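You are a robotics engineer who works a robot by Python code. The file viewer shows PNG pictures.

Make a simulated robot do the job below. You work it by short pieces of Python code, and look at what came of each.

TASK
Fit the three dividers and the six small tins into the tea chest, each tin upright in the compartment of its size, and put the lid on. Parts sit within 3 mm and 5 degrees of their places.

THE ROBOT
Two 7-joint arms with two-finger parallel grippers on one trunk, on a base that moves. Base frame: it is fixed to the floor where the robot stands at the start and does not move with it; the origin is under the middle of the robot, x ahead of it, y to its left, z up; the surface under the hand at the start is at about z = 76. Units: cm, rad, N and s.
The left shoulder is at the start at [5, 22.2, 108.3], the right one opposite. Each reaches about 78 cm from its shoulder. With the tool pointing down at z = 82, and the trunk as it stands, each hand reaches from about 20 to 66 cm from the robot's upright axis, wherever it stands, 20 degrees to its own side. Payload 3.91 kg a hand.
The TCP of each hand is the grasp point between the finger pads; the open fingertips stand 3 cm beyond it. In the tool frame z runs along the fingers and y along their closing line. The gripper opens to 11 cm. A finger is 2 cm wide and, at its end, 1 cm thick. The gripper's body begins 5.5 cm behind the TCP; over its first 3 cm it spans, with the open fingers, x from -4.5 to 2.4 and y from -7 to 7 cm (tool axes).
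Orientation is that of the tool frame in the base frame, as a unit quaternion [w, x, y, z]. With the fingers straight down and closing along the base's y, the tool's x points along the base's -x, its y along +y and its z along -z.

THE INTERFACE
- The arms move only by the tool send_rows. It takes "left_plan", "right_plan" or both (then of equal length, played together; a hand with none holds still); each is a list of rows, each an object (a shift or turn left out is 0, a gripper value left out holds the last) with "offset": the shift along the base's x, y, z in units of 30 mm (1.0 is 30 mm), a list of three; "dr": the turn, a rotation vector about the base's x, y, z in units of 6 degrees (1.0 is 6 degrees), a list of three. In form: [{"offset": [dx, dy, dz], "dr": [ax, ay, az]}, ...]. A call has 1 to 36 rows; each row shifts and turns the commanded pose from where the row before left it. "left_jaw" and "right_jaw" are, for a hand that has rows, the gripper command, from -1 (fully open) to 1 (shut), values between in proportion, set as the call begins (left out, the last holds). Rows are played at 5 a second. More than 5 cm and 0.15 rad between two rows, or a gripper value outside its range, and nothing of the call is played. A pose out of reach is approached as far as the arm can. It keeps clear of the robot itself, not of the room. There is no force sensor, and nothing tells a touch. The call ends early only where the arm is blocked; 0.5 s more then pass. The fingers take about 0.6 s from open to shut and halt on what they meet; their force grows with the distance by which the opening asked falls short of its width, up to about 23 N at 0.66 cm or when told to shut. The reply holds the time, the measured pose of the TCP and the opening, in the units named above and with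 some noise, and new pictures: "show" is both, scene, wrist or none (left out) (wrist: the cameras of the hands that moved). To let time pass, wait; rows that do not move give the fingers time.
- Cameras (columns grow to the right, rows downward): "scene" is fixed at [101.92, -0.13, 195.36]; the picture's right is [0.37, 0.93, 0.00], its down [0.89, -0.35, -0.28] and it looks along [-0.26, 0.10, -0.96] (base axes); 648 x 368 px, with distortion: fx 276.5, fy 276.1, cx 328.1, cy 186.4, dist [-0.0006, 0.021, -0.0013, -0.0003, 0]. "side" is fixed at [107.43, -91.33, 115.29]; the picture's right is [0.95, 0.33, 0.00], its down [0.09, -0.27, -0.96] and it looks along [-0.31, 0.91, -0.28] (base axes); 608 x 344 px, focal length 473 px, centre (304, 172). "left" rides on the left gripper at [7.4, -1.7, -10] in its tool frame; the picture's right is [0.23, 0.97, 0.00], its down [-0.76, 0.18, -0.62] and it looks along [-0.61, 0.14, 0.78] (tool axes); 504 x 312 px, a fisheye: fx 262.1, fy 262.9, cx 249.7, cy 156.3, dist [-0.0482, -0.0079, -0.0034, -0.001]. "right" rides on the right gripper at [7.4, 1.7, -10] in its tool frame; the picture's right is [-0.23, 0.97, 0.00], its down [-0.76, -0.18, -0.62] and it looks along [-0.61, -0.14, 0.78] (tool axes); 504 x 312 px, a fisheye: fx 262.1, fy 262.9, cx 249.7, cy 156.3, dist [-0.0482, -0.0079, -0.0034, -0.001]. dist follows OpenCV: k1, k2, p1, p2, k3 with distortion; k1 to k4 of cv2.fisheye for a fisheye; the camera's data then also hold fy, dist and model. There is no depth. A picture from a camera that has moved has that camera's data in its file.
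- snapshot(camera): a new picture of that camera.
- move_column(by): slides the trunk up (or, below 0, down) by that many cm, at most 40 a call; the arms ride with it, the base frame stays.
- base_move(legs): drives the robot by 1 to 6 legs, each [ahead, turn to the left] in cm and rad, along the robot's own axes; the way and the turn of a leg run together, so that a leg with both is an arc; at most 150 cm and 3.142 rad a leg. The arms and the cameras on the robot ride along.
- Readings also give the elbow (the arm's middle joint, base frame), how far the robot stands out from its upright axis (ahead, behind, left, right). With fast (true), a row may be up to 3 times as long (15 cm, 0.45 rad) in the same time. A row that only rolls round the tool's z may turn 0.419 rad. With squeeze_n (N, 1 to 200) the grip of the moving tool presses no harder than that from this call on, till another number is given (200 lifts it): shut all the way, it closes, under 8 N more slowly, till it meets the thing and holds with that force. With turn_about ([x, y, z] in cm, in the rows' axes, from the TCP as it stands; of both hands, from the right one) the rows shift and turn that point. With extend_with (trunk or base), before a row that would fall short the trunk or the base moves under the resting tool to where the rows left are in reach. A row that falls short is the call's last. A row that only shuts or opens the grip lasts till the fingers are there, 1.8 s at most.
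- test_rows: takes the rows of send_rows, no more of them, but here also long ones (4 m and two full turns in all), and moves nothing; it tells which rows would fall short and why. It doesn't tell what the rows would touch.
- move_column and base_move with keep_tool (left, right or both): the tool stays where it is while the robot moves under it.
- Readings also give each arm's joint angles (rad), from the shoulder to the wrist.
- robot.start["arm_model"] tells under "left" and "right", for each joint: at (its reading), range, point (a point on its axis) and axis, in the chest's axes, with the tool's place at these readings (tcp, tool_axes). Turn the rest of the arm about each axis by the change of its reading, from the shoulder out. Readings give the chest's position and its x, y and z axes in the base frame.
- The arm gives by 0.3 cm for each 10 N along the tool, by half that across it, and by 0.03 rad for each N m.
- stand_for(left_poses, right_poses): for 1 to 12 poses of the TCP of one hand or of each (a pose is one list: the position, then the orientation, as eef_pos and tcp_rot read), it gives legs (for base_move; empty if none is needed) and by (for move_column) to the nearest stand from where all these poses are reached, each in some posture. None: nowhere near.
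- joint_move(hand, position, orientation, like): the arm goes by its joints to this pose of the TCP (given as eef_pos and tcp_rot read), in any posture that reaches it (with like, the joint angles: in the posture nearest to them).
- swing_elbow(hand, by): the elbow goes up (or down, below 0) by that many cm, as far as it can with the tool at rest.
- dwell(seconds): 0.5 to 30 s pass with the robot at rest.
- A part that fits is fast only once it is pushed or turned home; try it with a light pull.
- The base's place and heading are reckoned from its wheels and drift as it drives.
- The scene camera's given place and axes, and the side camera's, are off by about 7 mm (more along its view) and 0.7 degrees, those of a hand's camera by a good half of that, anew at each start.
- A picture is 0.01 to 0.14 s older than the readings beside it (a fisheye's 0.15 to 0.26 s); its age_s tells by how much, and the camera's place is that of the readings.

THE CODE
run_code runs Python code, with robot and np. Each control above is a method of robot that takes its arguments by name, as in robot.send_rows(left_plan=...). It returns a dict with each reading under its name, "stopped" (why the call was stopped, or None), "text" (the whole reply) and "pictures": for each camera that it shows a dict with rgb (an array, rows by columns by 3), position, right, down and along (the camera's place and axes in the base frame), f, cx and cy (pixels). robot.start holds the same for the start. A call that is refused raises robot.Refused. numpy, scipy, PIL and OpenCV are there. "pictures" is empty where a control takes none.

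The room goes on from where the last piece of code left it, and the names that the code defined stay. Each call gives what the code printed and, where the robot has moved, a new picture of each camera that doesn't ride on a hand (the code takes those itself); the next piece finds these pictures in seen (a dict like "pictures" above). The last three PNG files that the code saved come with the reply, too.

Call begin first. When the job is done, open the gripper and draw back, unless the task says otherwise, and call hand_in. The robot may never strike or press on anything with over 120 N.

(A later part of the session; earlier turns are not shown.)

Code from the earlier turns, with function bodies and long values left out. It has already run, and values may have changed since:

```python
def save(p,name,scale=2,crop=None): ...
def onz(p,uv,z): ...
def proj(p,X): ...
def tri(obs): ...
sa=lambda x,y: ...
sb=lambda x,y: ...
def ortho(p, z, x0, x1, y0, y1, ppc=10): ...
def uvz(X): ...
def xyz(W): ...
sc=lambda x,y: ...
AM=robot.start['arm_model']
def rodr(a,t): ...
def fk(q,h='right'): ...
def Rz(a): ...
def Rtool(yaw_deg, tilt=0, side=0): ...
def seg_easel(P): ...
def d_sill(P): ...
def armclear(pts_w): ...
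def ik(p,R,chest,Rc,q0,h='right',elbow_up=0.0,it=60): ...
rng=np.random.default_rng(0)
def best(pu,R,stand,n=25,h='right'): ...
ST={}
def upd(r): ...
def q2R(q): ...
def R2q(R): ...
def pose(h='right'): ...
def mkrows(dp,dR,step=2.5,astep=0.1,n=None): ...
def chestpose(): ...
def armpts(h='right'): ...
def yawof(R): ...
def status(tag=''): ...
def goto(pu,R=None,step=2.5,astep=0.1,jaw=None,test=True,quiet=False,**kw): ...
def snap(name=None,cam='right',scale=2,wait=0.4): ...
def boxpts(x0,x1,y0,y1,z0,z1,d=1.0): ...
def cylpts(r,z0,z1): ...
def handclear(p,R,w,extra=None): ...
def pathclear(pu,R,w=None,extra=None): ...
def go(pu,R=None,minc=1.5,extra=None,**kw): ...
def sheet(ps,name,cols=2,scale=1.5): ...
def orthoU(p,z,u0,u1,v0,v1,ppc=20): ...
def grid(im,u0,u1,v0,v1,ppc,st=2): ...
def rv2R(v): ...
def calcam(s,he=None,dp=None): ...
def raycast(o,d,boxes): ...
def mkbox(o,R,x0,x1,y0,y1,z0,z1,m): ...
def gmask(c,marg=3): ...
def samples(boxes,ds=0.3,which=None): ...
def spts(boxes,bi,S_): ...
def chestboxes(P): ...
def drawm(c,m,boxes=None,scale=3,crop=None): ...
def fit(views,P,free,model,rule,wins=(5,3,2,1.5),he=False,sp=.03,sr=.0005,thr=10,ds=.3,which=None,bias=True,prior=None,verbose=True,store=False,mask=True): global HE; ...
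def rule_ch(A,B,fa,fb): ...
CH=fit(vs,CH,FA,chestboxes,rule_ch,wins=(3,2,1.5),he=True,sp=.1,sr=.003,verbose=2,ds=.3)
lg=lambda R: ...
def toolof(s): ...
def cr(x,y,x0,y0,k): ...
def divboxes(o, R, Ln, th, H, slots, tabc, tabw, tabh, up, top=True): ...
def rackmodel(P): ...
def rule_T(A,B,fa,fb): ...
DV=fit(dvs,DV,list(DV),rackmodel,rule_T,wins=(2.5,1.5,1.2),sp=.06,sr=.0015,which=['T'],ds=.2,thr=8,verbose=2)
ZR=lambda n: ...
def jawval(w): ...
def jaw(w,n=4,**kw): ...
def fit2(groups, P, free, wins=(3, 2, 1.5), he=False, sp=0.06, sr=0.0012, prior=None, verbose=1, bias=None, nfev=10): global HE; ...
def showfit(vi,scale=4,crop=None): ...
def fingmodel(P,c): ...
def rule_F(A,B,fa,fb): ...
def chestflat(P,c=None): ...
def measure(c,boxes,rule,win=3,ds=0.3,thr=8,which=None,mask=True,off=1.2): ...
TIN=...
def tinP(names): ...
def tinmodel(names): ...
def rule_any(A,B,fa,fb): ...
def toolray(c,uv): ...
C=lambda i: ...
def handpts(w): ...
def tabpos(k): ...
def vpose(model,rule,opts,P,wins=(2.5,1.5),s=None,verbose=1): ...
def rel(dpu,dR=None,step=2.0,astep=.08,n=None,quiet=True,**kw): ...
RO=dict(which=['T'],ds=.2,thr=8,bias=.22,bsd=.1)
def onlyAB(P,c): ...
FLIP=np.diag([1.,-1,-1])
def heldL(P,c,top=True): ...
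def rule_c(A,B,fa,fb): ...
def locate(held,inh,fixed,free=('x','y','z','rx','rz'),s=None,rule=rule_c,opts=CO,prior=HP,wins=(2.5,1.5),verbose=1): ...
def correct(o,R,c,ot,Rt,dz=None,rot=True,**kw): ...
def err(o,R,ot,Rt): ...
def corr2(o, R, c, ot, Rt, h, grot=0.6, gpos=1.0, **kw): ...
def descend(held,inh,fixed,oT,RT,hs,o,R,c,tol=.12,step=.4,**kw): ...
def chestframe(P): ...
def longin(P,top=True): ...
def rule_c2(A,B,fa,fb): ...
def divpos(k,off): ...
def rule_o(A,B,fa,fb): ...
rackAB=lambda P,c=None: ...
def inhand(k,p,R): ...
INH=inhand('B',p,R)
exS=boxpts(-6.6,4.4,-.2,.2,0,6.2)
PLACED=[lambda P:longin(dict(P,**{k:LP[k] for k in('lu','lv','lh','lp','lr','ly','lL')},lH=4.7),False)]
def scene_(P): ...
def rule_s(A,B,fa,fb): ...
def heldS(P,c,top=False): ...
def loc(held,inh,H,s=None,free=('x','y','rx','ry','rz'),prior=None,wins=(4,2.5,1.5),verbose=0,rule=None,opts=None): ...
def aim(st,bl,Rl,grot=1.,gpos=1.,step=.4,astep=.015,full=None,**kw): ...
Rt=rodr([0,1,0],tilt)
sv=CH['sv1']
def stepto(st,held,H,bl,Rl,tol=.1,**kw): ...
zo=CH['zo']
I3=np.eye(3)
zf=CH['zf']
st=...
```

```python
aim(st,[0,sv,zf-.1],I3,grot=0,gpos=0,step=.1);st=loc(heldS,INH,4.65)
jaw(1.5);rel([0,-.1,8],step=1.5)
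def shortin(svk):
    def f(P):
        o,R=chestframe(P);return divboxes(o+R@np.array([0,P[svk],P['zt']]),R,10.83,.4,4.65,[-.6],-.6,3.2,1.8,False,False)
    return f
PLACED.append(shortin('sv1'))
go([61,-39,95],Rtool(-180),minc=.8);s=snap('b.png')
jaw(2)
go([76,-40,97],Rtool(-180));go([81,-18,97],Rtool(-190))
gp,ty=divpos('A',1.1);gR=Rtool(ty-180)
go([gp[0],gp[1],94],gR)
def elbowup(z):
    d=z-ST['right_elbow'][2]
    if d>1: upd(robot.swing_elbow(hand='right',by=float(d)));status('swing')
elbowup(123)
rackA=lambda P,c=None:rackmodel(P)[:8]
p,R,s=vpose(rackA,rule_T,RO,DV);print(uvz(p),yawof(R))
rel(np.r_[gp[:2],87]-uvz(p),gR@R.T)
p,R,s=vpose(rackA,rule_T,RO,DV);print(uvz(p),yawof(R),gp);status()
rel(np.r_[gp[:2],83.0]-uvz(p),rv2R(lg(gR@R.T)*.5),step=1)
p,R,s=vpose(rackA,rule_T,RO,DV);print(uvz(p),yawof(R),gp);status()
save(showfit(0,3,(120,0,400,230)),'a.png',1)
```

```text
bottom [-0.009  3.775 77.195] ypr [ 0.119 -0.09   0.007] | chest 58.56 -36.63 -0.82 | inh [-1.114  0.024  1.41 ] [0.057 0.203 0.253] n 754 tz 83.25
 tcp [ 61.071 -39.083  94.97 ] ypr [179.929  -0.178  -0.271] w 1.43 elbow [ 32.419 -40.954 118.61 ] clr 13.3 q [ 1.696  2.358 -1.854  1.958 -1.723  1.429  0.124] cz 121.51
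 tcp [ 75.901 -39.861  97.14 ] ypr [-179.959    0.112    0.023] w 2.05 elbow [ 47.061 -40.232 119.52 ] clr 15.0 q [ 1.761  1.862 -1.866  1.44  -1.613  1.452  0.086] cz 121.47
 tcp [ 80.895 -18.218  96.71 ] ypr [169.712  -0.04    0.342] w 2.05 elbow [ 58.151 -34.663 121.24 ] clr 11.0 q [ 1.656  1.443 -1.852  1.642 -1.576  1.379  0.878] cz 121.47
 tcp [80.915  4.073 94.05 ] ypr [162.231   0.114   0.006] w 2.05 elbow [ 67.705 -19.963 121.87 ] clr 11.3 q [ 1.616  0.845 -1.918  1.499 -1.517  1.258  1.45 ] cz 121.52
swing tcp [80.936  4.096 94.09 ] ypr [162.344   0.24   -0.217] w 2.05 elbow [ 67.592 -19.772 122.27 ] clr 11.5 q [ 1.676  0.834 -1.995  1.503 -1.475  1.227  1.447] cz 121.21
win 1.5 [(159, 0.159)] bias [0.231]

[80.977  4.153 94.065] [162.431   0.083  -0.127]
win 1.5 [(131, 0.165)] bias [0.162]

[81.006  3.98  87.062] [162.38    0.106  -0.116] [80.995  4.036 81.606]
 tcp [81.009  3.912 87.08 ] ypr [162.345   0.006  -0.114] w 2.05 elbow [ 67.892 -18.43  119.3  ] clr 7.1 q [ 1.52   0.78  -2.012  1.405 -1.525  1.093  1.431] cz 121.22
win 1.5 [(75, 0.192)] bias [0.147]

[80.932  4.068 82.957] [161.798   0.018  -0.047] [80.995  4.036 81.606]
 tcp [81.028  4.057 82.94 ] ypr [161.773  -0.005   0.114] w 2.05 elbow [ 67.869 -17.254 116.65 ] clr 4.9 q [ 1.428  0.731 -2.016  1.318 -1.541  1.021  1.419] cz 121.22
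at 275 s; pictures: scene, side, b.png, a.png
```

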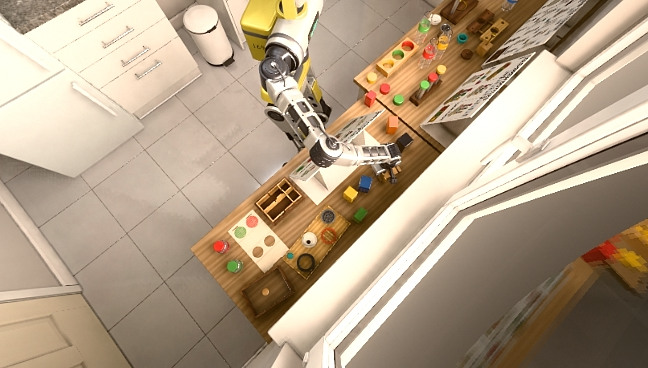

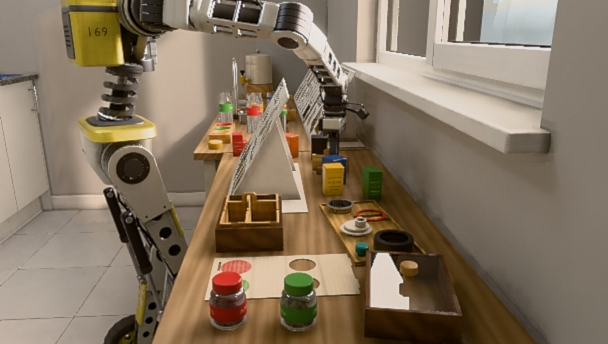

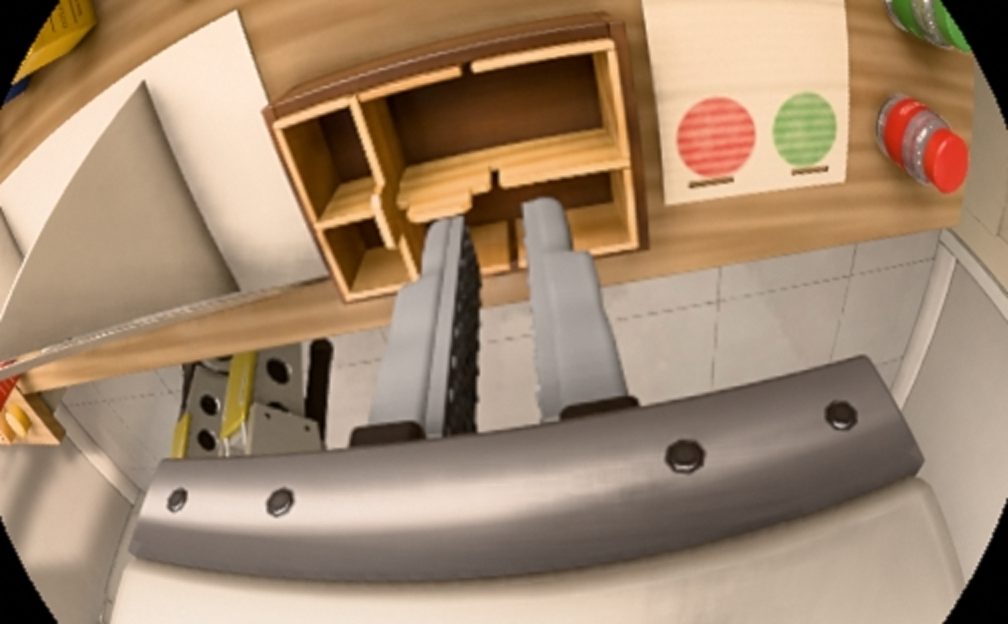

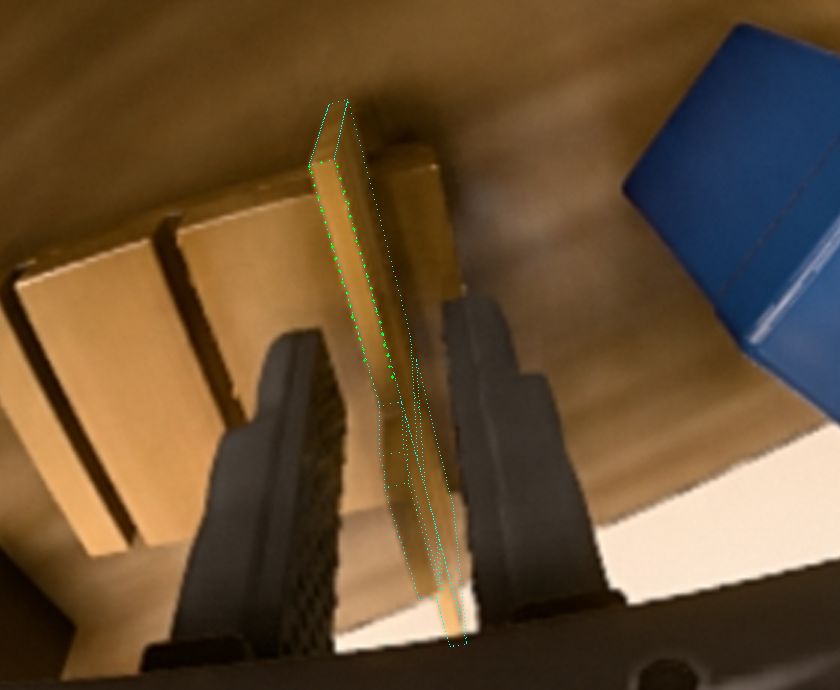

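```python
INH=inhand('A',p,R)
print(jaw(0,5,squeeze_n=200));s0=snap()
rel([0,0,1],step=.5);rel([0,0,5],step=1);status()
go([81,4,96],extra=exS)
go([80,-20,97],Rtool(-185),extra=exS)
go([76,-40,97],Rtool(-180),extra=exS)
go([61,-39,95],Rtool(-180),extra=exS)
co,cR=chestframe(CH);sv=CH['sv2']
oT=co+cR@np.array([0,sv,CH['zt']])
go(uvz(oT)+[1.1,0,9.2],Rtool(-180.8),extra=exS,minc=1.)
st=loc(heldS,INH,4.65)
INH.update({k:st['P'][k] for k in('x','y','rx','ry','rz')})
aim(st,[-.15,sv,CH['zt']+2.2],Rt,step=.7);st=loc(heldS,INH,4.65)
aim(st,[-.15,sv,CH['zt']+.9],Rt,grot=.4);st=loc(heldS,INH,4.65)
aim(st,[-.15,sv,CH['zt']+.45],Rt,grot=.3,gpos=.7);st=loc(heldS,INH,4.65);status()
save(showfit(0,4,(100,0,420,200)),'a.png',1)
```

```text
in hand [-1.03   0.02   1.351] [-0.047 -0.018 -0.393]
0.33
 tcp [80.872  4.048 88.99 ] ypr [161.773  -0.005   0.114] w 0.33 elbow [ 67.959 -18.852 120.09 ] clr 8.2 q [ 1.55   0.798 -2.     1.433 -1.52   1.129  1.445] cz 121.45
 tcp [81.108  3.989 96.   ] ypr [161.773   0.      0.   ] w 0.33 elbow [ 67.619 -20.111 122.99 ] clr 12.7 q [ 1.681  0.852 -1.948  1.51  -1.477  1.281  1.45 ] cz 121.45
 tcp [ 79.901 -19.977  97.05 ] ypr [175.142   0.076   0.245] w 0.33 elbow [ 56.42  -35.785 121.41 ] clr 10.9 q [ 1.731  1.51  -1.918  1.679 -1.585  1.384  0.754] cz 121.45
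 tcp [ 76.093 -40.12   96.93 ] ypr [179.93   -0.402  -0.318] w 0.33 elbow [ 47.402 -40.424 119.11 ] clr 14.9 q [ 1.806  1.854 -1.888  1.414 -1.618  1.478  0.075] cz 121.06
 tcp [ 61.015 -38.71   94.95 ] ypr [-179.959   -0.136    0.089] w 0.33 elbow [ 32.56  -40.579 117.22 ] clr 13.0 q [ 1.752  2.368 -1.861  1.972 -1.756  1.475  0.131] cz 121.27
 tcp [ 59.555 -38.381  90.74 ] ypr [179.344   0.27   -0.179] w 0.33 elbow [ 31.401 -40.511 116.46 ] clr 11.0 q [ 1.751  2.398 -1.998  1.981 -1.815  1.344  0.147] cz 121.16
bottom [-0.034 -1.632 84.979] ypr [-0.045 -0.371  0.393] | chest 58.66 -36.62 -0.77 | inh [-1.048  0.031  1.351] [ 0.048 -0.027  0.245] n 1018 tz 90.99
bottom [-0.044 -1.57  83.962] ypr [-0.026  2.841 -0.567] | chest 58.62 -36.59 -0.85 | inh [-1.041  0.031  1.351] [0.006 0.043 0.234] n 923 tz 89.90
bottom [-0.095 -1.573 82.672] ypr [-0.06   3.203 -0.195] | chest 58.58 -36.56 -0.71 | inh [-1.041  0.031  1.351] [-0.007  0.035  0.224] n 872 tz 88.60
bottom [-0.183 -1.479 82.182] ypr [-0.059  3.117 -0.25 ] | chest 58.68 -36.63 -0.67 | inh [-1.044  0.03   1.351] [-0.017  0.025  0.22 ] n 863 tz 88.12
 tcp [ 59.86  -38.056  88.01 ] ypr [179.455  -3.168   0.058] w 0.33 elbow [ 33.454 -40.804 116.71 ] clr 9.1 q [ 1.761  2.32  -2.105  1.913 -1.829  1.306  0.18 ] cz 121.16
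at 293 s; pictures: scene, side, a.png
```

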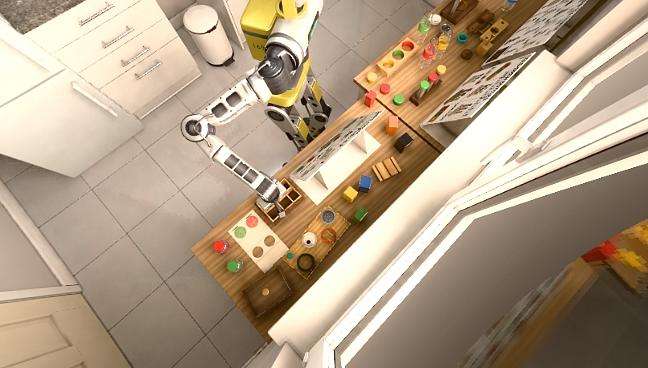

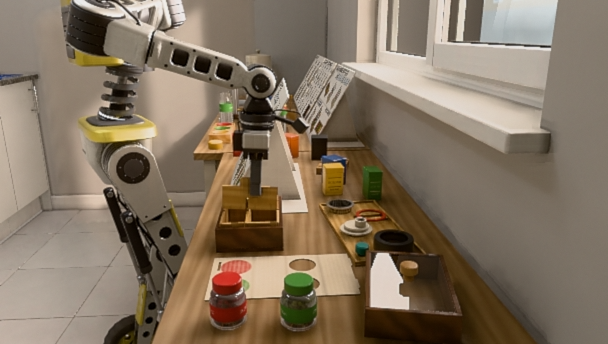

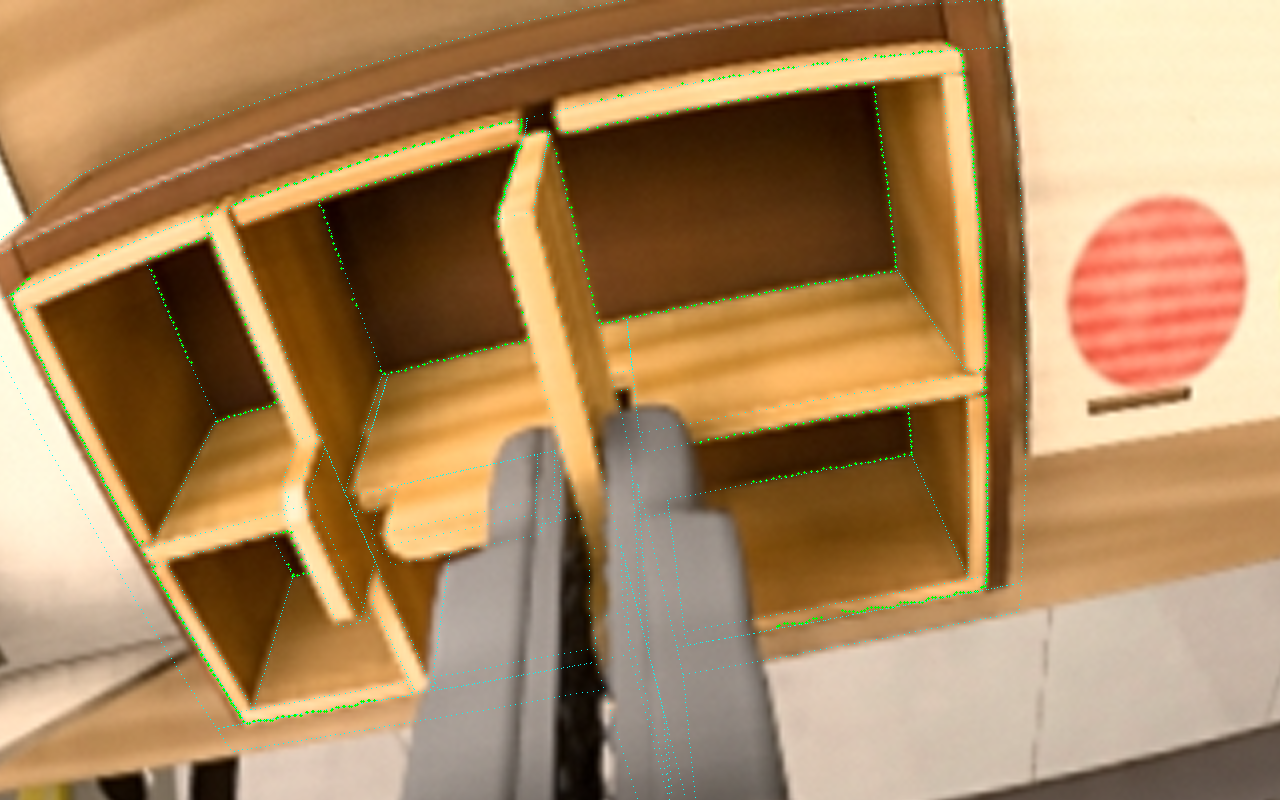

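```python
INH.update({k:st['P'][k] for k in('x','y','rx','ry','rz')})
aim(st,[-.17,sv,CH['zt']+.42],Rt,grot=.2,gpos=.8);st=loc(heldS,INH,4.65)
assert abs(st['bl'][1]-sv)<.06
st=stepto(st,heldS,4.65,[-.15,sv,zo+.75],Rt,grot=.2,gpos=.6,step=.25)
st=stepto(st,heldS,4.65,[-.15,sv,zo+.4],Rt,grot=.2,gpos=.6,step=.2)
st=stepto(st,heldS,4.65,[-.15,sv,zo+.03],Rt,grot=.2,gpos=.6,step=.2)
st=stepto(st,heldS,4.65,[.11,sv,zo+.03],Rt,grot=0,step=.1)
st=stepto(st,heldS,4.65,[st['bl'][0]+.04,sv,zo-.45],Rt,grot=0,step=.15)
st=stepto(st,heldS,4.65,[st['bl'][0],sv,zo-.7],Rt,grot=0,step=.15)
st=stepto(st,heldS,4.65,[0,sv,zo-.85],I3,grot=1,step=.2,astep=.01)
st=stepto(st,heldS,4.65,[0,sv,zf+2.6],I3,grot=.3,gpos=.6,step=.25)
for h in (2.25,1.95,1.6,.9,.3,.1):
    st=stepto(st,heldS,4.65,[0,sv,zf+h],I3,grot=.15,gpos=.5,step=.2,tol=.12)
status()
save(showfit(0,4,(100,0,420,200)),'a.png',1)
```

```text
bottom [-0.184 -1.64  82.177] ypr [-0.055  3.197 -0.219] | chest 58.61 -36.59 -0.86 | inh [-1.043  0.031  1.351] [-0.066  0.048  0.215] n 911 tz 88.11
Traceback (most recent call last):
  File "code51", line 4, in <module>
    assert abs(st['bl'][1]-sv)<.06
           ^^^^^^^^^^^^^^^^^^^^^^^
AssertionError
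at 293 s; pictures: scene, side
```

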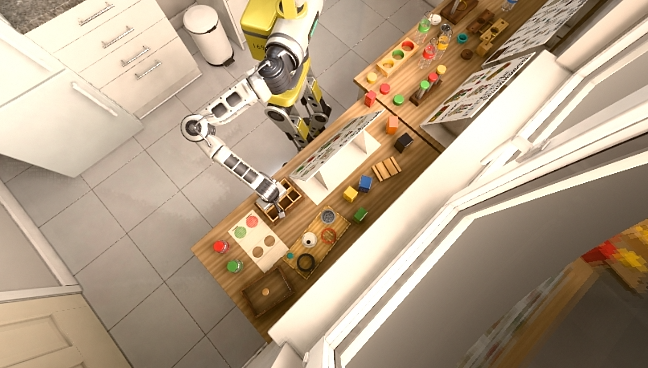

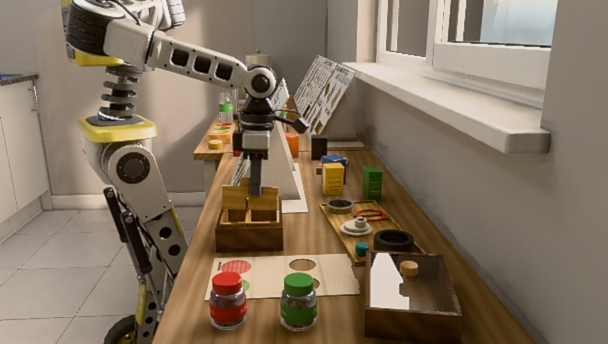

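```python
def settle(st,held,H,bl,Rl,tol=(.08,.045),n=8,**kw):
    for i in range(n):
        e=st['bl']-np.array(bl)
        if abs(e[0])<tol[0] and abs(e[1])<tol[1]: return st
        aim(st,bl,Rl,grot=0,gpos=.5);st=loc(held,INH,H,**kw)
    raise Exception('not settled')
st=settle(st,heldS,4.65,[-.17,sv,CH['zt']+.42],Rt)
st=stepto(st,heldS,4.65,[-.15,sv,zo+.75],Rt,grot=0,gpos=.4,step=.25)
st=settle(st,heldS,4.65,[-.17,sv,zo+.75],Rt,tol=(.1,.055))
st=stepto(st,heldS,4.65,[-.15,sv,zo+.4],Rt,grot=0,gpos=.4,step=.2)
st=stepto(st,heldS,4.65,[-.15,sv,zo+.03],Rt,grot=.2,gpos=.4,step=.2)
st=stepto(st,heldS,4.65,[.11,sv,zo+.03],Rt,grot=0,step=.1)
if st['bl'][0]<-.02: st=stepto(st,heldS,4.65,[.08,sv,zo+.03],Rt,grot=0,step=.1)
st=stepto(st,heldS,4.65,[st['bl'][0]+.04,sv,zo-.45],Rt,grot=0,step=.15)
st=stepto(st,heldS,4.65,[st['bl'][0],sv,zo-.7],Rt,grot=0,step=.15)
st=stepto(st,heldS,4.65,[0,sv,zo-.85],I3,grot=1,step=.2,astep=.01)
st=stepto(st,heldS,4.65,[0,sv,zf+2.6],I3,grot=.3,gpos=.6,step=.25)
for h in (2.25,1.95,1.6,.9,.3,.1):
    st=stepto(st,heldS,4.65,[0,sv,zf+h],I3,grot=.15,gpos=.4,step=.2,tol=.12)
status()
save(showfit(0,4,(100,0,420,200)),'a.png',1)
```

```text
bottom [-0.183 -1.553 82.172] ypr [-0.048  3.149 -0.22 ] | chest 58.59 -36.64 -0.76 | inh [-1.044  0.032  1.351] [-0.057  0.078  0.204] n 900 tz 88.10
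bottom [-0.177 -1.539 81.803] ypr [-0.051  3.196 -0.242] | chest 58.58 -36.67 -0.83 | inh [-1.045  0.03   1.351] [-0.042  0.038  0.227] n 903 tz 87.73
bottom [-0.068 -1.536 81.404] ypr [-0.021  3.194 -0.246] | chest 58.59 -36.57 -0.74 | inh [-1.048  0.03   1.351] [-0.05   0.022  0.213] n 876 tz 87.34
bottom [-0.1   -1.573 81.048] ypr [-0.02   3.185 -0.219] | chest 58.54 -36.66 -0.80 | inh [-1.045  0.028  1.351] [-0.065  0.023  0.223] n 878 tz 86.98
bottom [ 0.053 -1.523 81.106] ypr [-0.005  3.222 -0.334] | chest 58.62 -36.61 -0.78 | inh [-1.043  0.027  1.351] [-0.063  0.005  0.218] n 852 tz 87.04
bottom [ 0.025 -1.557 80.582] ypr [-0.125  3.233 -0.305] | chest 58.58 -36.66 -0.71 | inh [-1.05   0.029  1.351] [-0.072  0.03   0.215] n 858 tz 86.51
bottom [ 0.025 -1.509 80.379] ypr [ 0.009  3.106 -0.245] | chest 58.62 -36.58 -0.82 | inh [-1.042  0.028  1.351] [-0.111  0.012  0.17 ] n 847 tz 86.31
bottom [ 0.07  -1.508 80.157] ypr [ 0.052 -0.06   0.084] | chest 58.59 -36.69 -0.74 | inh [-1.038  0.026  1.351] [-0.099  0.025  0.182] n 793 tz 86.16
bottom [ 0.073 -1.51  79.688] ypr [ 0.026 -0.138  0.192] | chest 58.57 -36.64 -0.81 | inh [-1.04   0.027  1.351] [-0.065  0.02   0.196] n 810 tz 85.69
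bottom [ 0.001 -1.575 79.407] ypr [ 0.04  -0.1    0.204] | chest 58.56 -36.69 -0.72 | inh [-1.041  0.027  1.351] [-0.058  0.023  0.21 ] n 812 tz 85.41
bottom [ 0.005 -1.517 79.036] ypr [ 0.009 -0.191  0.184] | chest 58.59 -36.65 -0.83 | inh [-1.052  0.028  1.351] [-0.04   0.044  0.217] n 771 tz 85.04
bottom [-0.001 -1.528 78.681] ypr [-0.022 -0.163  0.223] | chest 58.67 -36.66 -0.72 | inh [-1.058  0.026  1.351] [-0.003  0.04   0.241] n 793 tz 84.68
bottom [-0.06  -1.558 78.013] ypr [-0.056 -0.044  0.327] | chest 58.59 -36.60 -0.73 | inh [-1.044  0.027  1.351] [-0.014  0.021  0.239] n 652 tz 84.01
bottom [ 0.005 -1.524 77.448] ypr [-0.006 -0.026  0.303] | chest 58.58 -36.59 -0.81 | inh [-1.044  0.028  1.351] [-0.05   0.036  0.21 ] n 628 tz 83.45
bottom [ 0.013 -1.528 77.167] ypr [-0.043  0.036  0.349] | chest 58.65 -36.63 -0.76 | inh [-1.044  0.027  1.351] [-0.029  0.031  0.208] n 617 tz 83.17
 tcp [ 59.715 -38.189  83.17 ] ypr [179.457   0.046  -0.225] w 0.33 elbow [ 34.087 -40.501 115.46 ] clr 8.7 q [ 1.82   2.309 -2.295  1.834 -1.897  1.11   0.171] cz 121.47
at 313 s; pictures: scene, side, a.png
```

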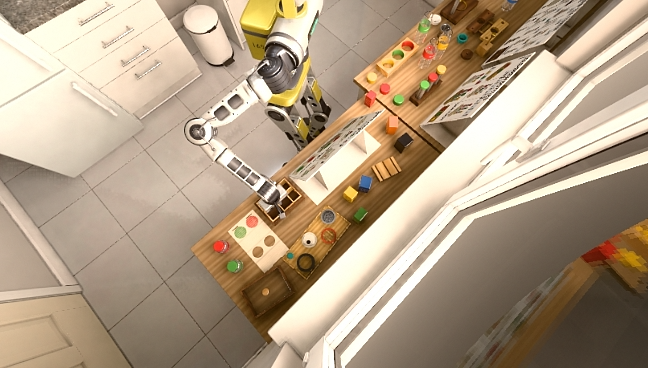

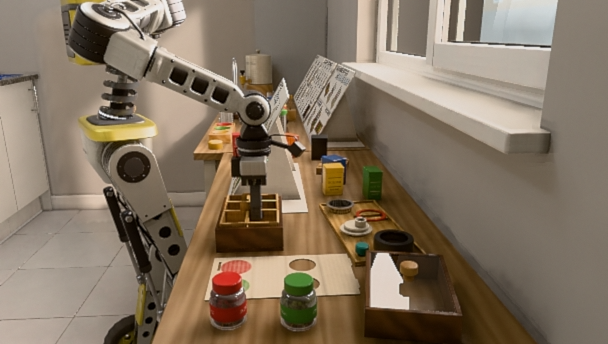

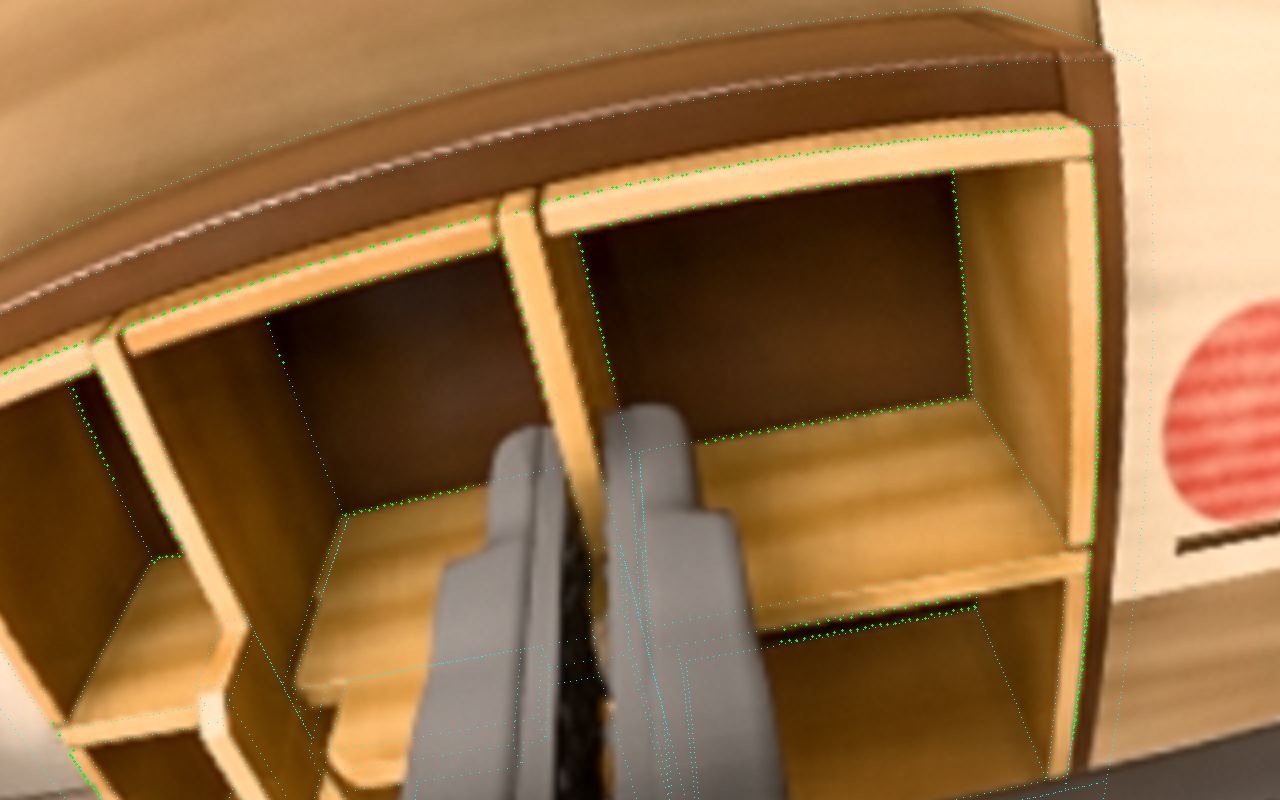

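```python
aim(st,[0,sv,zf-.08],I3,grot=0,gpos=0,step=.1);st=loc(heldS,INH,4.65)
jaw(1.5);rel([0,0,8],step=1.5)
PLACED.append(shortin('sv2'))
go([61,-37.5,92],Rtool(-180),jaw=-1);s=snap();save(s,'a.png',4,(100,0,400,200))
def ikfam(pu,R,n=14,q0=None,chest=None,Rc=None):
    c,Rc0=chestpose();chest=c if chest is None else chest;Rc=Rc0 if Rc is None else Rc
    rg=np.array(AM['right']['range']);out=[]
    for k in range(n):
        q=np.array([1.5,.5,-1.2-1.3*k/n,1.2,-1.4,1.1,rng.uniform(-2.5,2.5)])
        for tr in range(2):
            q1,ok=ik(xyz(pu),R,chest,Rc,q,it=50)
            if ok: break
            q[6]=-np.sign(q[6])*2
        if ok:
            pts=fk(q1)[2]@Rc.T+chest;out.append((round(armclear(pts),1),q1,uvz(pts[3])))
    out.sort(key=lambda o:-o[0]);return out
for n,pu,yaw in [('black',[78.6,22.1,84.7],-95),('black',[78.6,22.1,84.7],-275),('orange',[68.9,25.2,84.7],41),('orange',[68.9,25.2,84.7],-139),('red',[52.3,28.3,84.7],-85),('red',[52.3,28.3,84.7],-265),('yellow',[78.3,-12.7,85.7],-175),('green',[87.6,-16.5,84.7],4.6),('blue',[79.6,-4.8,84.7],-240)]:
    for tl in (-15,0,15):
        R=Rtool(yaw,tl);o=ikfam(pu,R,8)
        print(n,yaw,tl,'hand %.1f'%handclear(xyz(pu),R,7),*(o[0] if o else ['none']))
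```

```text
bottom [ 0.013 -1.531 77.159] ypr [-0.012  0.031  0.297] | chest 58.65 -36.63 -0.77 | inh [-1.044  0.026  1.351] [-0.041  0.036  0.2  ] n 609 tz 83.16
 tcp [ 61.195 -37.469  91.85 ] ypr [179.817   0.225   0.046] w 11.0 elbow [ 33.265 -41.114 118.16 ] clr 10.4 q [ 1.693  2.332 -1.958  1.981 -1.775  1.33   0.194] cz 121.2
black -95 -15 hand 6.8 4.3 [ 1.511  0.327 -2.174  1.102 -1.213  0.744 -0.333] [ 67.879  -5.028 118.334]
black -95 0 hand 8.8 3.9 [ 1.439  0.174 -2.067  0.853 -1.314  1.098 -0.334] [ 66.256  -0.72  116.367]
black -95 15 hand 9.0 1.0 [ 1.314 -0.15  -2.139  0.254 -1.262  1.417 -0.555] [ 60.558   7.04  112.757]
black -275 -15 hand 8.3 1.1 [ 1.325 -0.157 -2.238  0.256 -1.16   1.404  2.583] [ 60.548   7.123 112.915]
black -275 0 hand 8.7 4.3 [ 1.519  0.119 -2.295  0.854 -1.078  1.005  2.766] [ 65.937   0.668 118.333]
black -275 15 hand 6.7 4.4 [ 1.553  0.296 -2.272  1.102 -1.106  0.696  2.777] [ 67.765  -4.215 119.386]
orange 41 -15 hand 5.1 1.5 [ 1.419 -0.009 -2.087  0.807 -1.166  1.321 -2.616] [ 63.664   4.069 115.723]
orange 41 0 hand 3.4 0.9 [ 1.519  0.128 -2.142  1.196 -1.391  1.016 -2.325] [ 65.984   0.618 118.568]
orange 41 15 hand 2.1 -0.4 [ 1.6    0.175 -2.258  1.455 -1.757  0.782 -1.921] [ 66.693  -0.76  120.792]
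orange -139 -15 hand 2.3 0.6 [ 1.754  0.008 -2.536  1.455 -1.52   0.549  1.246] [ 64.487   3.229 125.002]
orange -139 0 hand 5.4 1.6 [ 1.599  0.066 -2.302  1.196 -1.222  0.915  0.783] [ 65.362   2.144 120.714]
orange -139 15 hand 8.5 2.0 [ 1.452 -0.031 -2.18   0.806 -1.067  1.284  0.507] [ 63.498   4.585 116.545]
red -85 -15 hand 8.2 7.2 [ 1.567  0.027 -2.195  1.69  -1.859  0.735  0.667] [ 64.717   3.262 119.913]
red -85 0 hand 9.8 9.7 [ 1.638 -0.164 -2.264  1.495 -1.421  0.877  0.422] [ 61.475   7.834 121.881]
red -85 15 hand 11.2 10.4 [ 1.532 -0.273 -2.204  1.231 -1.296  1.226  0.261] [ 59.082  10.183 118.923]
red -265 -15 hand 11.1 9.3 [ 1.469 -0.232 -2.113  1.231 -1.407  1.3   -2.863] [ 59.735   9.32  117.26 ]
red -265 0 hand 8.7 8.4 [ 1.545 -0.095 -2.148  1.495 -1.553  0.996 -2.707] [ 62.632   6.331 119.336]
red -265 15 hand 6.7 7.6 [ 1.614 -0.009 -2.251  1.69  -1.826  0.676 -2.449] [ 64.221   4.138 121.237]
yellow -175 -15 hand 2.0 0.9 [ 1.839  1.283 -2.507  1.847 -2.009  0.776  1.195] [ 60.949 -31.825 122.191]
yellow -175 0 hand 5.7 4.7 [ 1.799  1.179 -2.45   1.65  -1.523  0.9    0.827] [ 62.922 -29.406 122.532]
yellow -175 15 hand 2.8 7.4 [ 1.728  1.033 -2.442  1.395 -1.135  1.087  0.543] [ 65.258 -25.724 122.238]
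green 4.6 -15 hand 0.0 5.5 [ 1.256  0.867 -1.757  0.658 -1.302  1.408 -2.972] [ 66.43  -21.112 114.411]
green 4.6 0 hand 1.6 7.7 [ 1.548  1.038 -2.235  1.107 -1.233  0.964 -2.755] [ 65.28  -25.629 119.583]
green 4.6 15 hand 3.3 6.3 [ 1.752  1.112 -2.519  1.384 -1.515  0.612 -2.427] [ 64.021 -27.838 122.161]
blue -240 -15 hand 5.6 4.1 [ 1.742  0.781 -2.488  1.597 -1.675  0.958  2.406] [ 67.835 -18.824 123.372]
blue -240 0 hand 8.0 6.0 [ 1.766  0.878 -2.505  1.542 -1.369  0.8    2.068] [ 66.985 -21.634 123.478]
blue -240 15 hand 6.7 6.4 [ 1.656  0.993 -2.358  1.43  -1.046  0.817  1.669] [ 65.875 -24.541 121.275]
at 318 s; pictures: scene, side, a.png
```

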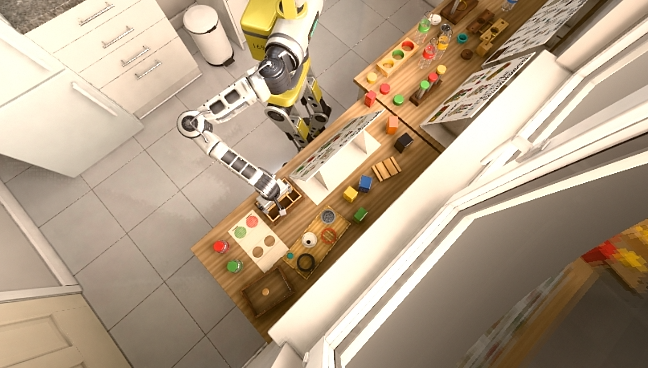

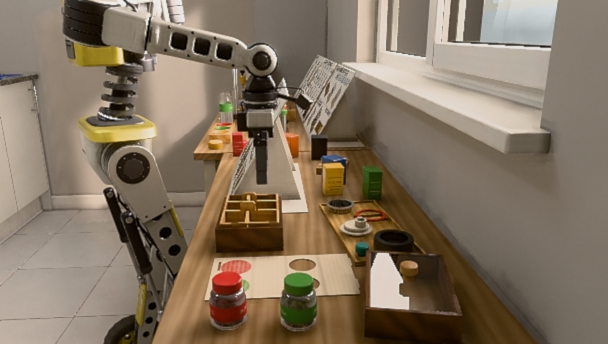

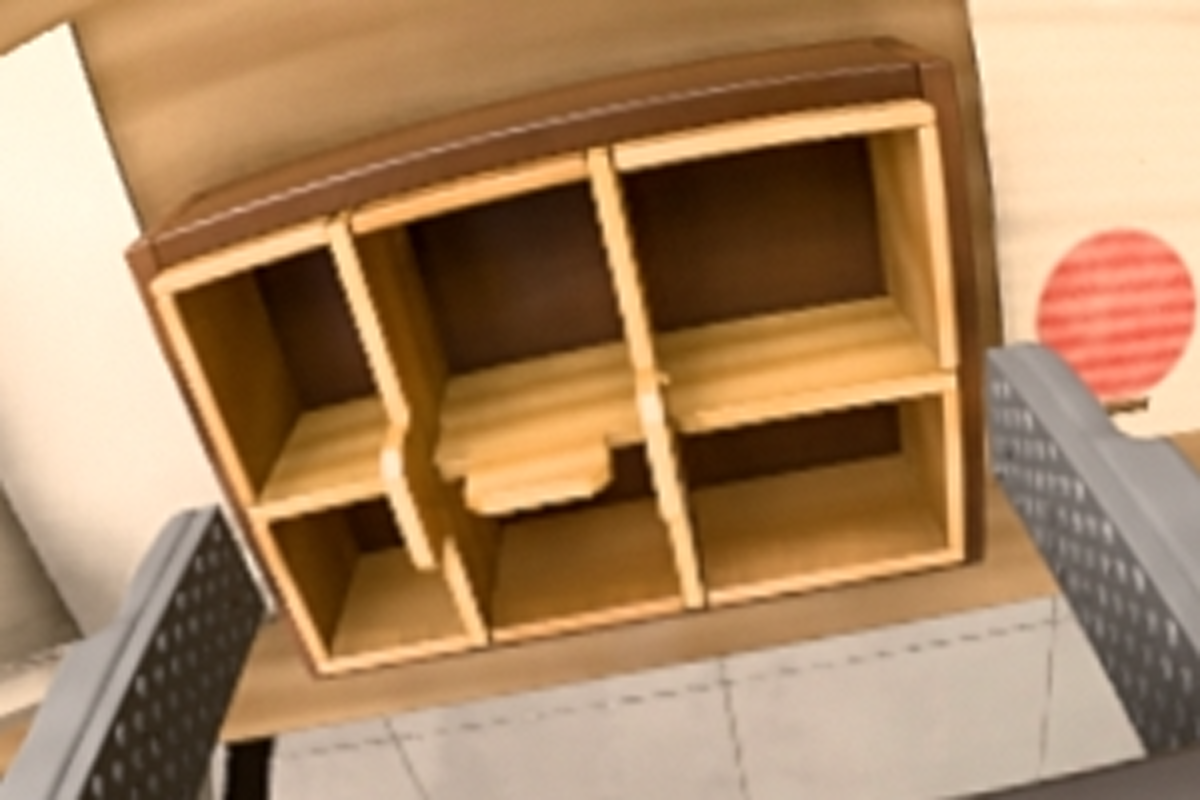

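```python
TH_=7.42;TZ=83.47
TO=dict(thr=10,bias=.15,bsd=.1,ds=.15)
def tinlook(n,others=(),wins=(4,2,1.5),free='uvy',s=None):
    s=s or snap();names=[n]+list(others);P=tinP(names);P.update(tz=TZ,t0=TZ-TH_)
    P=fit2([([s],tinmodel(names),rule_any,TO)],P,[n+'_'+k for k in free],wins=wins,sp=.06,verbose=0,prior={n+'_u':(None,.4),n+'_v':(None,.4),n+'_y':(None,.05)})
    c=fit2.cams[0];TIN[n].update({k:P[n+'_'+k] for k in free})
    print(n,'%.2f %.2f %.1f'%(TIN[n]['u'],TIN[n]['v'],np.degrees(TIN[n]['y'])),'tool',uvz(c['toolp']),yawof(c['toolR']),'n',len(fit2.M[0]['bi']))
    return c
def graspose(n,k,depth,tl=0,off=0.):
    # k: quarter turns from the tin's own yaw; off: shift of the fingers along the tool's x
    T=TIN[n];yaw=np.degrees(T['y'])+90*k;R=Rtool(yaw,tl)
    tip=xyz([T['u'],T['v'],TZ-depth])+Rtool(yaw)[:,0]*off
    return tip-R[:,2]*3,R
def tindims(n,k): 
    T=TIN[n];return (T['a'],T['b']) if k%2==0 else (T['b'],T['a'])
def approach(n,k,depth,tl=0,off=0.,others=(),extra=1.8):
    jaw(tindims(n,k)[1]+extra)
    c=tinlook(n,others)
    for h,gr in ((depth+1.2,1.),(0,.5)):
        p,R=graspose(n,k,depth,tl,off);rel(uvz(p+[0,0,h]-c['toolp']),rv2R(lg(R@c['toolR'].T)*gr),step=1.5 if h else .8)
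        c=tinlook(n,others);status()
    p,R=graspose(n,k,depth,tl,off);print('grasp error in tool axes',(c['toolp']-p)@R,np.degrees(lg(R.T@c['toolR'])))
    return c
def heldtin(n,k):
    dx,dy=tindims(n,k)
    def f(P,c):
        o=c['toolp']+c['toolR']@np.array([P['x'],P['y'],P['z']]);R=c['toolR']@rv2R([P['rx'],P['ry'],P['rz']])@FLIP
        return [mkbox(o,R,-dx/2,dx/2,-dy/2,dy/2,-TH_,0,n)]
    return f
def griptin(n,k,c,sq=15):
    T=TIN[n];yaw=T['y']+k*np.pi/2;o=xyz([T['u'],T['v'],TZ]);Ro=Rtool(np.degrees(yaw))@FLIP
    x=(o-c['toolp'])@c['toolR'];r=lg(c['toolR'].T@Ro@FLIP)
    inh=dict(x=x[0],y=.02,z=x[2],rx=0.,ry=r[1],rz=0.);print('in hand',x,np.degrees(r))
    print('grip',jaw(0,6,squeeze_n=sq),tindims(n,k));return inh
jaw(6.5)
go([76,-40,98],Rtool(-190));go([81,-18,97],Rtool(-220))
p,R=graspose('blue',-3,2.0);go(uvz(p)+[0,0,9],R);elbowup(124)
c=approach('blue',-3,2.0,others=['yellow','green'])
save(showfit(0,3,(80,0,440,230)),'a.png',1)
```

```text
tcp [ 75.968 -40.207  98.07 ] ypr [170.054   0.027  -0.228] w 6.46 elbow [ 47.154 -40.393 118.97 ] clr 15.6 q [ 1.751  1.866 -1.806  1.436 -1.611  1.501  0.253] cz 120.76
 tcp [ 80.939 -17.866  96.98 ] ypr [139.948   0.243   0.08 ] w 6.46 elbow [ 58.102 -34.652 121.27 ] clr 11.1 q [ 1.665  1.44  -1.852  1.651 -1.578  1.386  1.408] cz 121.3
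 tcp [79.636 -4.738 93.42 ] ypr [119.521  -0.036  -0.109] w 6.46 elbow [ 64.49  -27.158 121.97 ] clr 9.9 q [ 1.669  1.112 -1.993  1.674 -1.56   1.232  2.107] cz 121.33
swing tcp [79.619 -4.752 93.37 ] ypr [119.666  -0.145  -0.073] w 6.46 elbow [ 64.364 -26.82  123.84 ] clr 10.2 q [ 1.803  1.077 -2.182  1.674 -1.496  1.157  2.101] cz 121.31
blue 79.53 -4.93 29.1 tool [79.634 -4.81  93.321] [119.673  -0.064   0.053] n 189
blue 79.58 -4.92 29.5 tool [79.599 -4.871 87.697] [119.205   0.007   0.068] n 238
 tcp [79.574 -4.831 87.59 ] ypr [119.159   0.037   0.109] w 6.29 elbow [ 65.659 -25.998 121.25 ] clr 6.6 q [ 1.648  1.035 -2.164  1.606 -1.545  1.042  2.114] cz 120.96
blue 79.59 -4.88 30.0 tool [79.58  -4.961 84.601] [119.233  -0.13    0.029] n 256
 tcp [79.489 -4.925 84.42 ] ypr [119.159   0.      0.   ] w 6.29 elbow [ 66.128 -24.544 119.82 ] clr 5.0 q [ 1.566  0.998 -2.168  1.548 -1.559  0.969  2.108] cz 120.96
grasp error in tool axes [ 0.068  0.048 -0.131] [-0.028 -0.13   0.784]
at 332 s; pictures: scene, side, a.png
```

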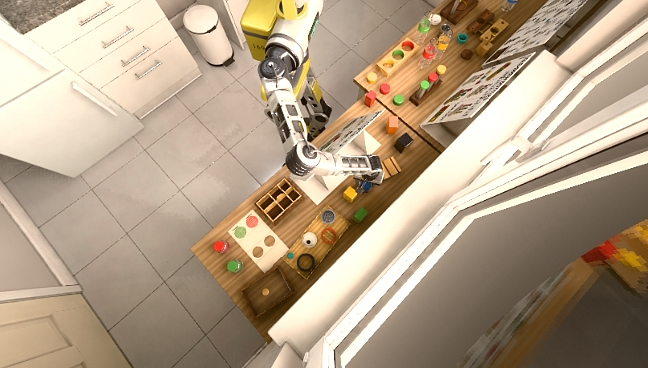

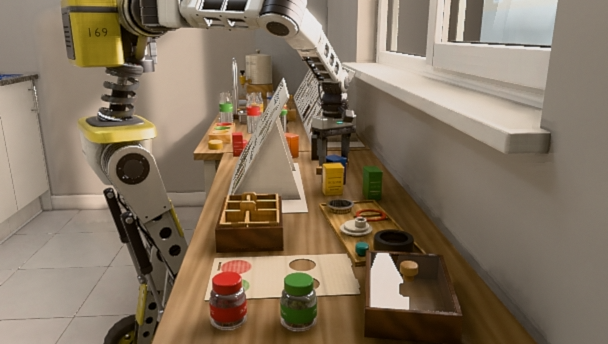

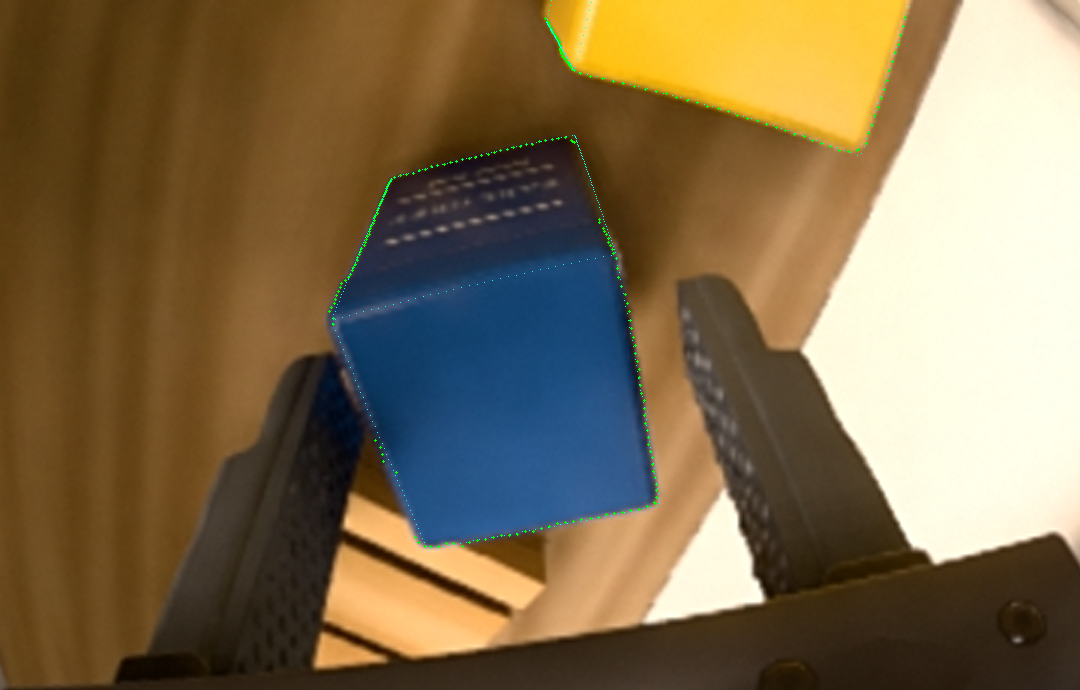

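```python
INH=griptin('blue',-3,c);held=heldtin('blue',-3)
rel([0,0,1.5],step=.7);s1=snap()
exT=boxpts(-2.8,2.8,-2.8,2.8,1,9)
go([79.6,-5,97],extra=exT)
go([80,-20,98],Rtool(-210),extra=exT)
go([76,-40,98],Rtool(-180),extra=exT)
go([62,-39,96],Rtool(-180.8),extra=exT)
COMP=dict(blue=(2.35,1.105),green=(2.35,5.845),black=(2.35,-4.74),yellow=(-2.95,1.105),red=(-2.95,5.845),orange=(-2.95,-4.74))
def toolfor(n,inh,zb,Rl):
    co,cR=chestframe(CH);Ro=cR@Rl;R=Ro@FLIP@rv2R([inh['rx'],inh['ry'],inh['rz']]).T
    o=co+cR@np.array([*COMP[n],zb+TH_]);return uvz(o-R@np.array([inh['x'],inh['y'],inh['z']])),R
Rl=np.eye(3)
pu,R=toolfor('blue',INH,85,Rl);print(pu,yawof(R));go(pu,R,extra=exT)
TP=dict(x=(None,.15),y=(None,.06),z=(None,.06),rx=(None,.004),ry=(None,.015),rz=(None,.008))
st=loc(held,INH,TH_,prior=TP);
save(showfit(0,4,(100,0,420,230)),'a.png',1)
```

```text
in hand [-0.066 -0.048  1.131] [ 0.028  0.13  -0.784]
grip 4.66 (np.float64(5.044979332524334), np.float64(4.457856509978729))
 tcp [79.697 -4.873 96.87 ] ypr [119.05   -0.109   0.037] w 4.66 elbow [ 63.856 -27.711 123.79 ] clr 12.5 q [ 1.806  1.119 -2.065  1.698 -1.501  1.279  2.107] cz 121.55
 tcp [ 79.974 -20.009  98.07 ] ypr [149.962   0.095  -0.35 ] w 4.66 elbow [ 56.123 -36.016 121.59 ] clr 11.6 q [ 1.852  1.515 -2.012  1.686 -1.573  1.403  1.19 ] cz 121.56
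 tcp [ 75.97  -39.902  98.04 ] ypr [-179.846    0.289    0.295] w 4.66 elbow [ 47.142 -40.17  117.9  ] clr 15.0 q [ 1.958  1.883 -1.946  1.447 -1.693  1.548  0.084] cz 121.27
 tcp [ 61.902 -39.129  95.74 ] ypr [179.233  -0.18   -0.27 ] w 4.66 elbow [ 32.933 -40.272 115.04 ] clr 13.5 q [ 1.878  2.361 -1.861  1.939 -1.794  1.588  0.124] cz 121.35
[ 61.069 -35.532  93.551] [179.229  -0.13    0.   ]
 tcp [ 61.11  -35.306  93.56 ] ypr [178.985  -0.225  -0.045] w 4.66 elbow [ 32.757 -40.326 114.35 ] clr 9.9 q [ 1.892  2.379 -1.967  2.058 -1.852  1.536  0.244] cz 121.54
bottom [ 2.351  1.249 85.211] ypr [-0.966  0.325  0.016] | chest 58.70 -36.63 -0.87 | inh [-0.069  0.029  1.131] [-0.08  -0.059  0.839] n 872 tz 93.76
at 344 s; pictures: scene, side, a.png
```

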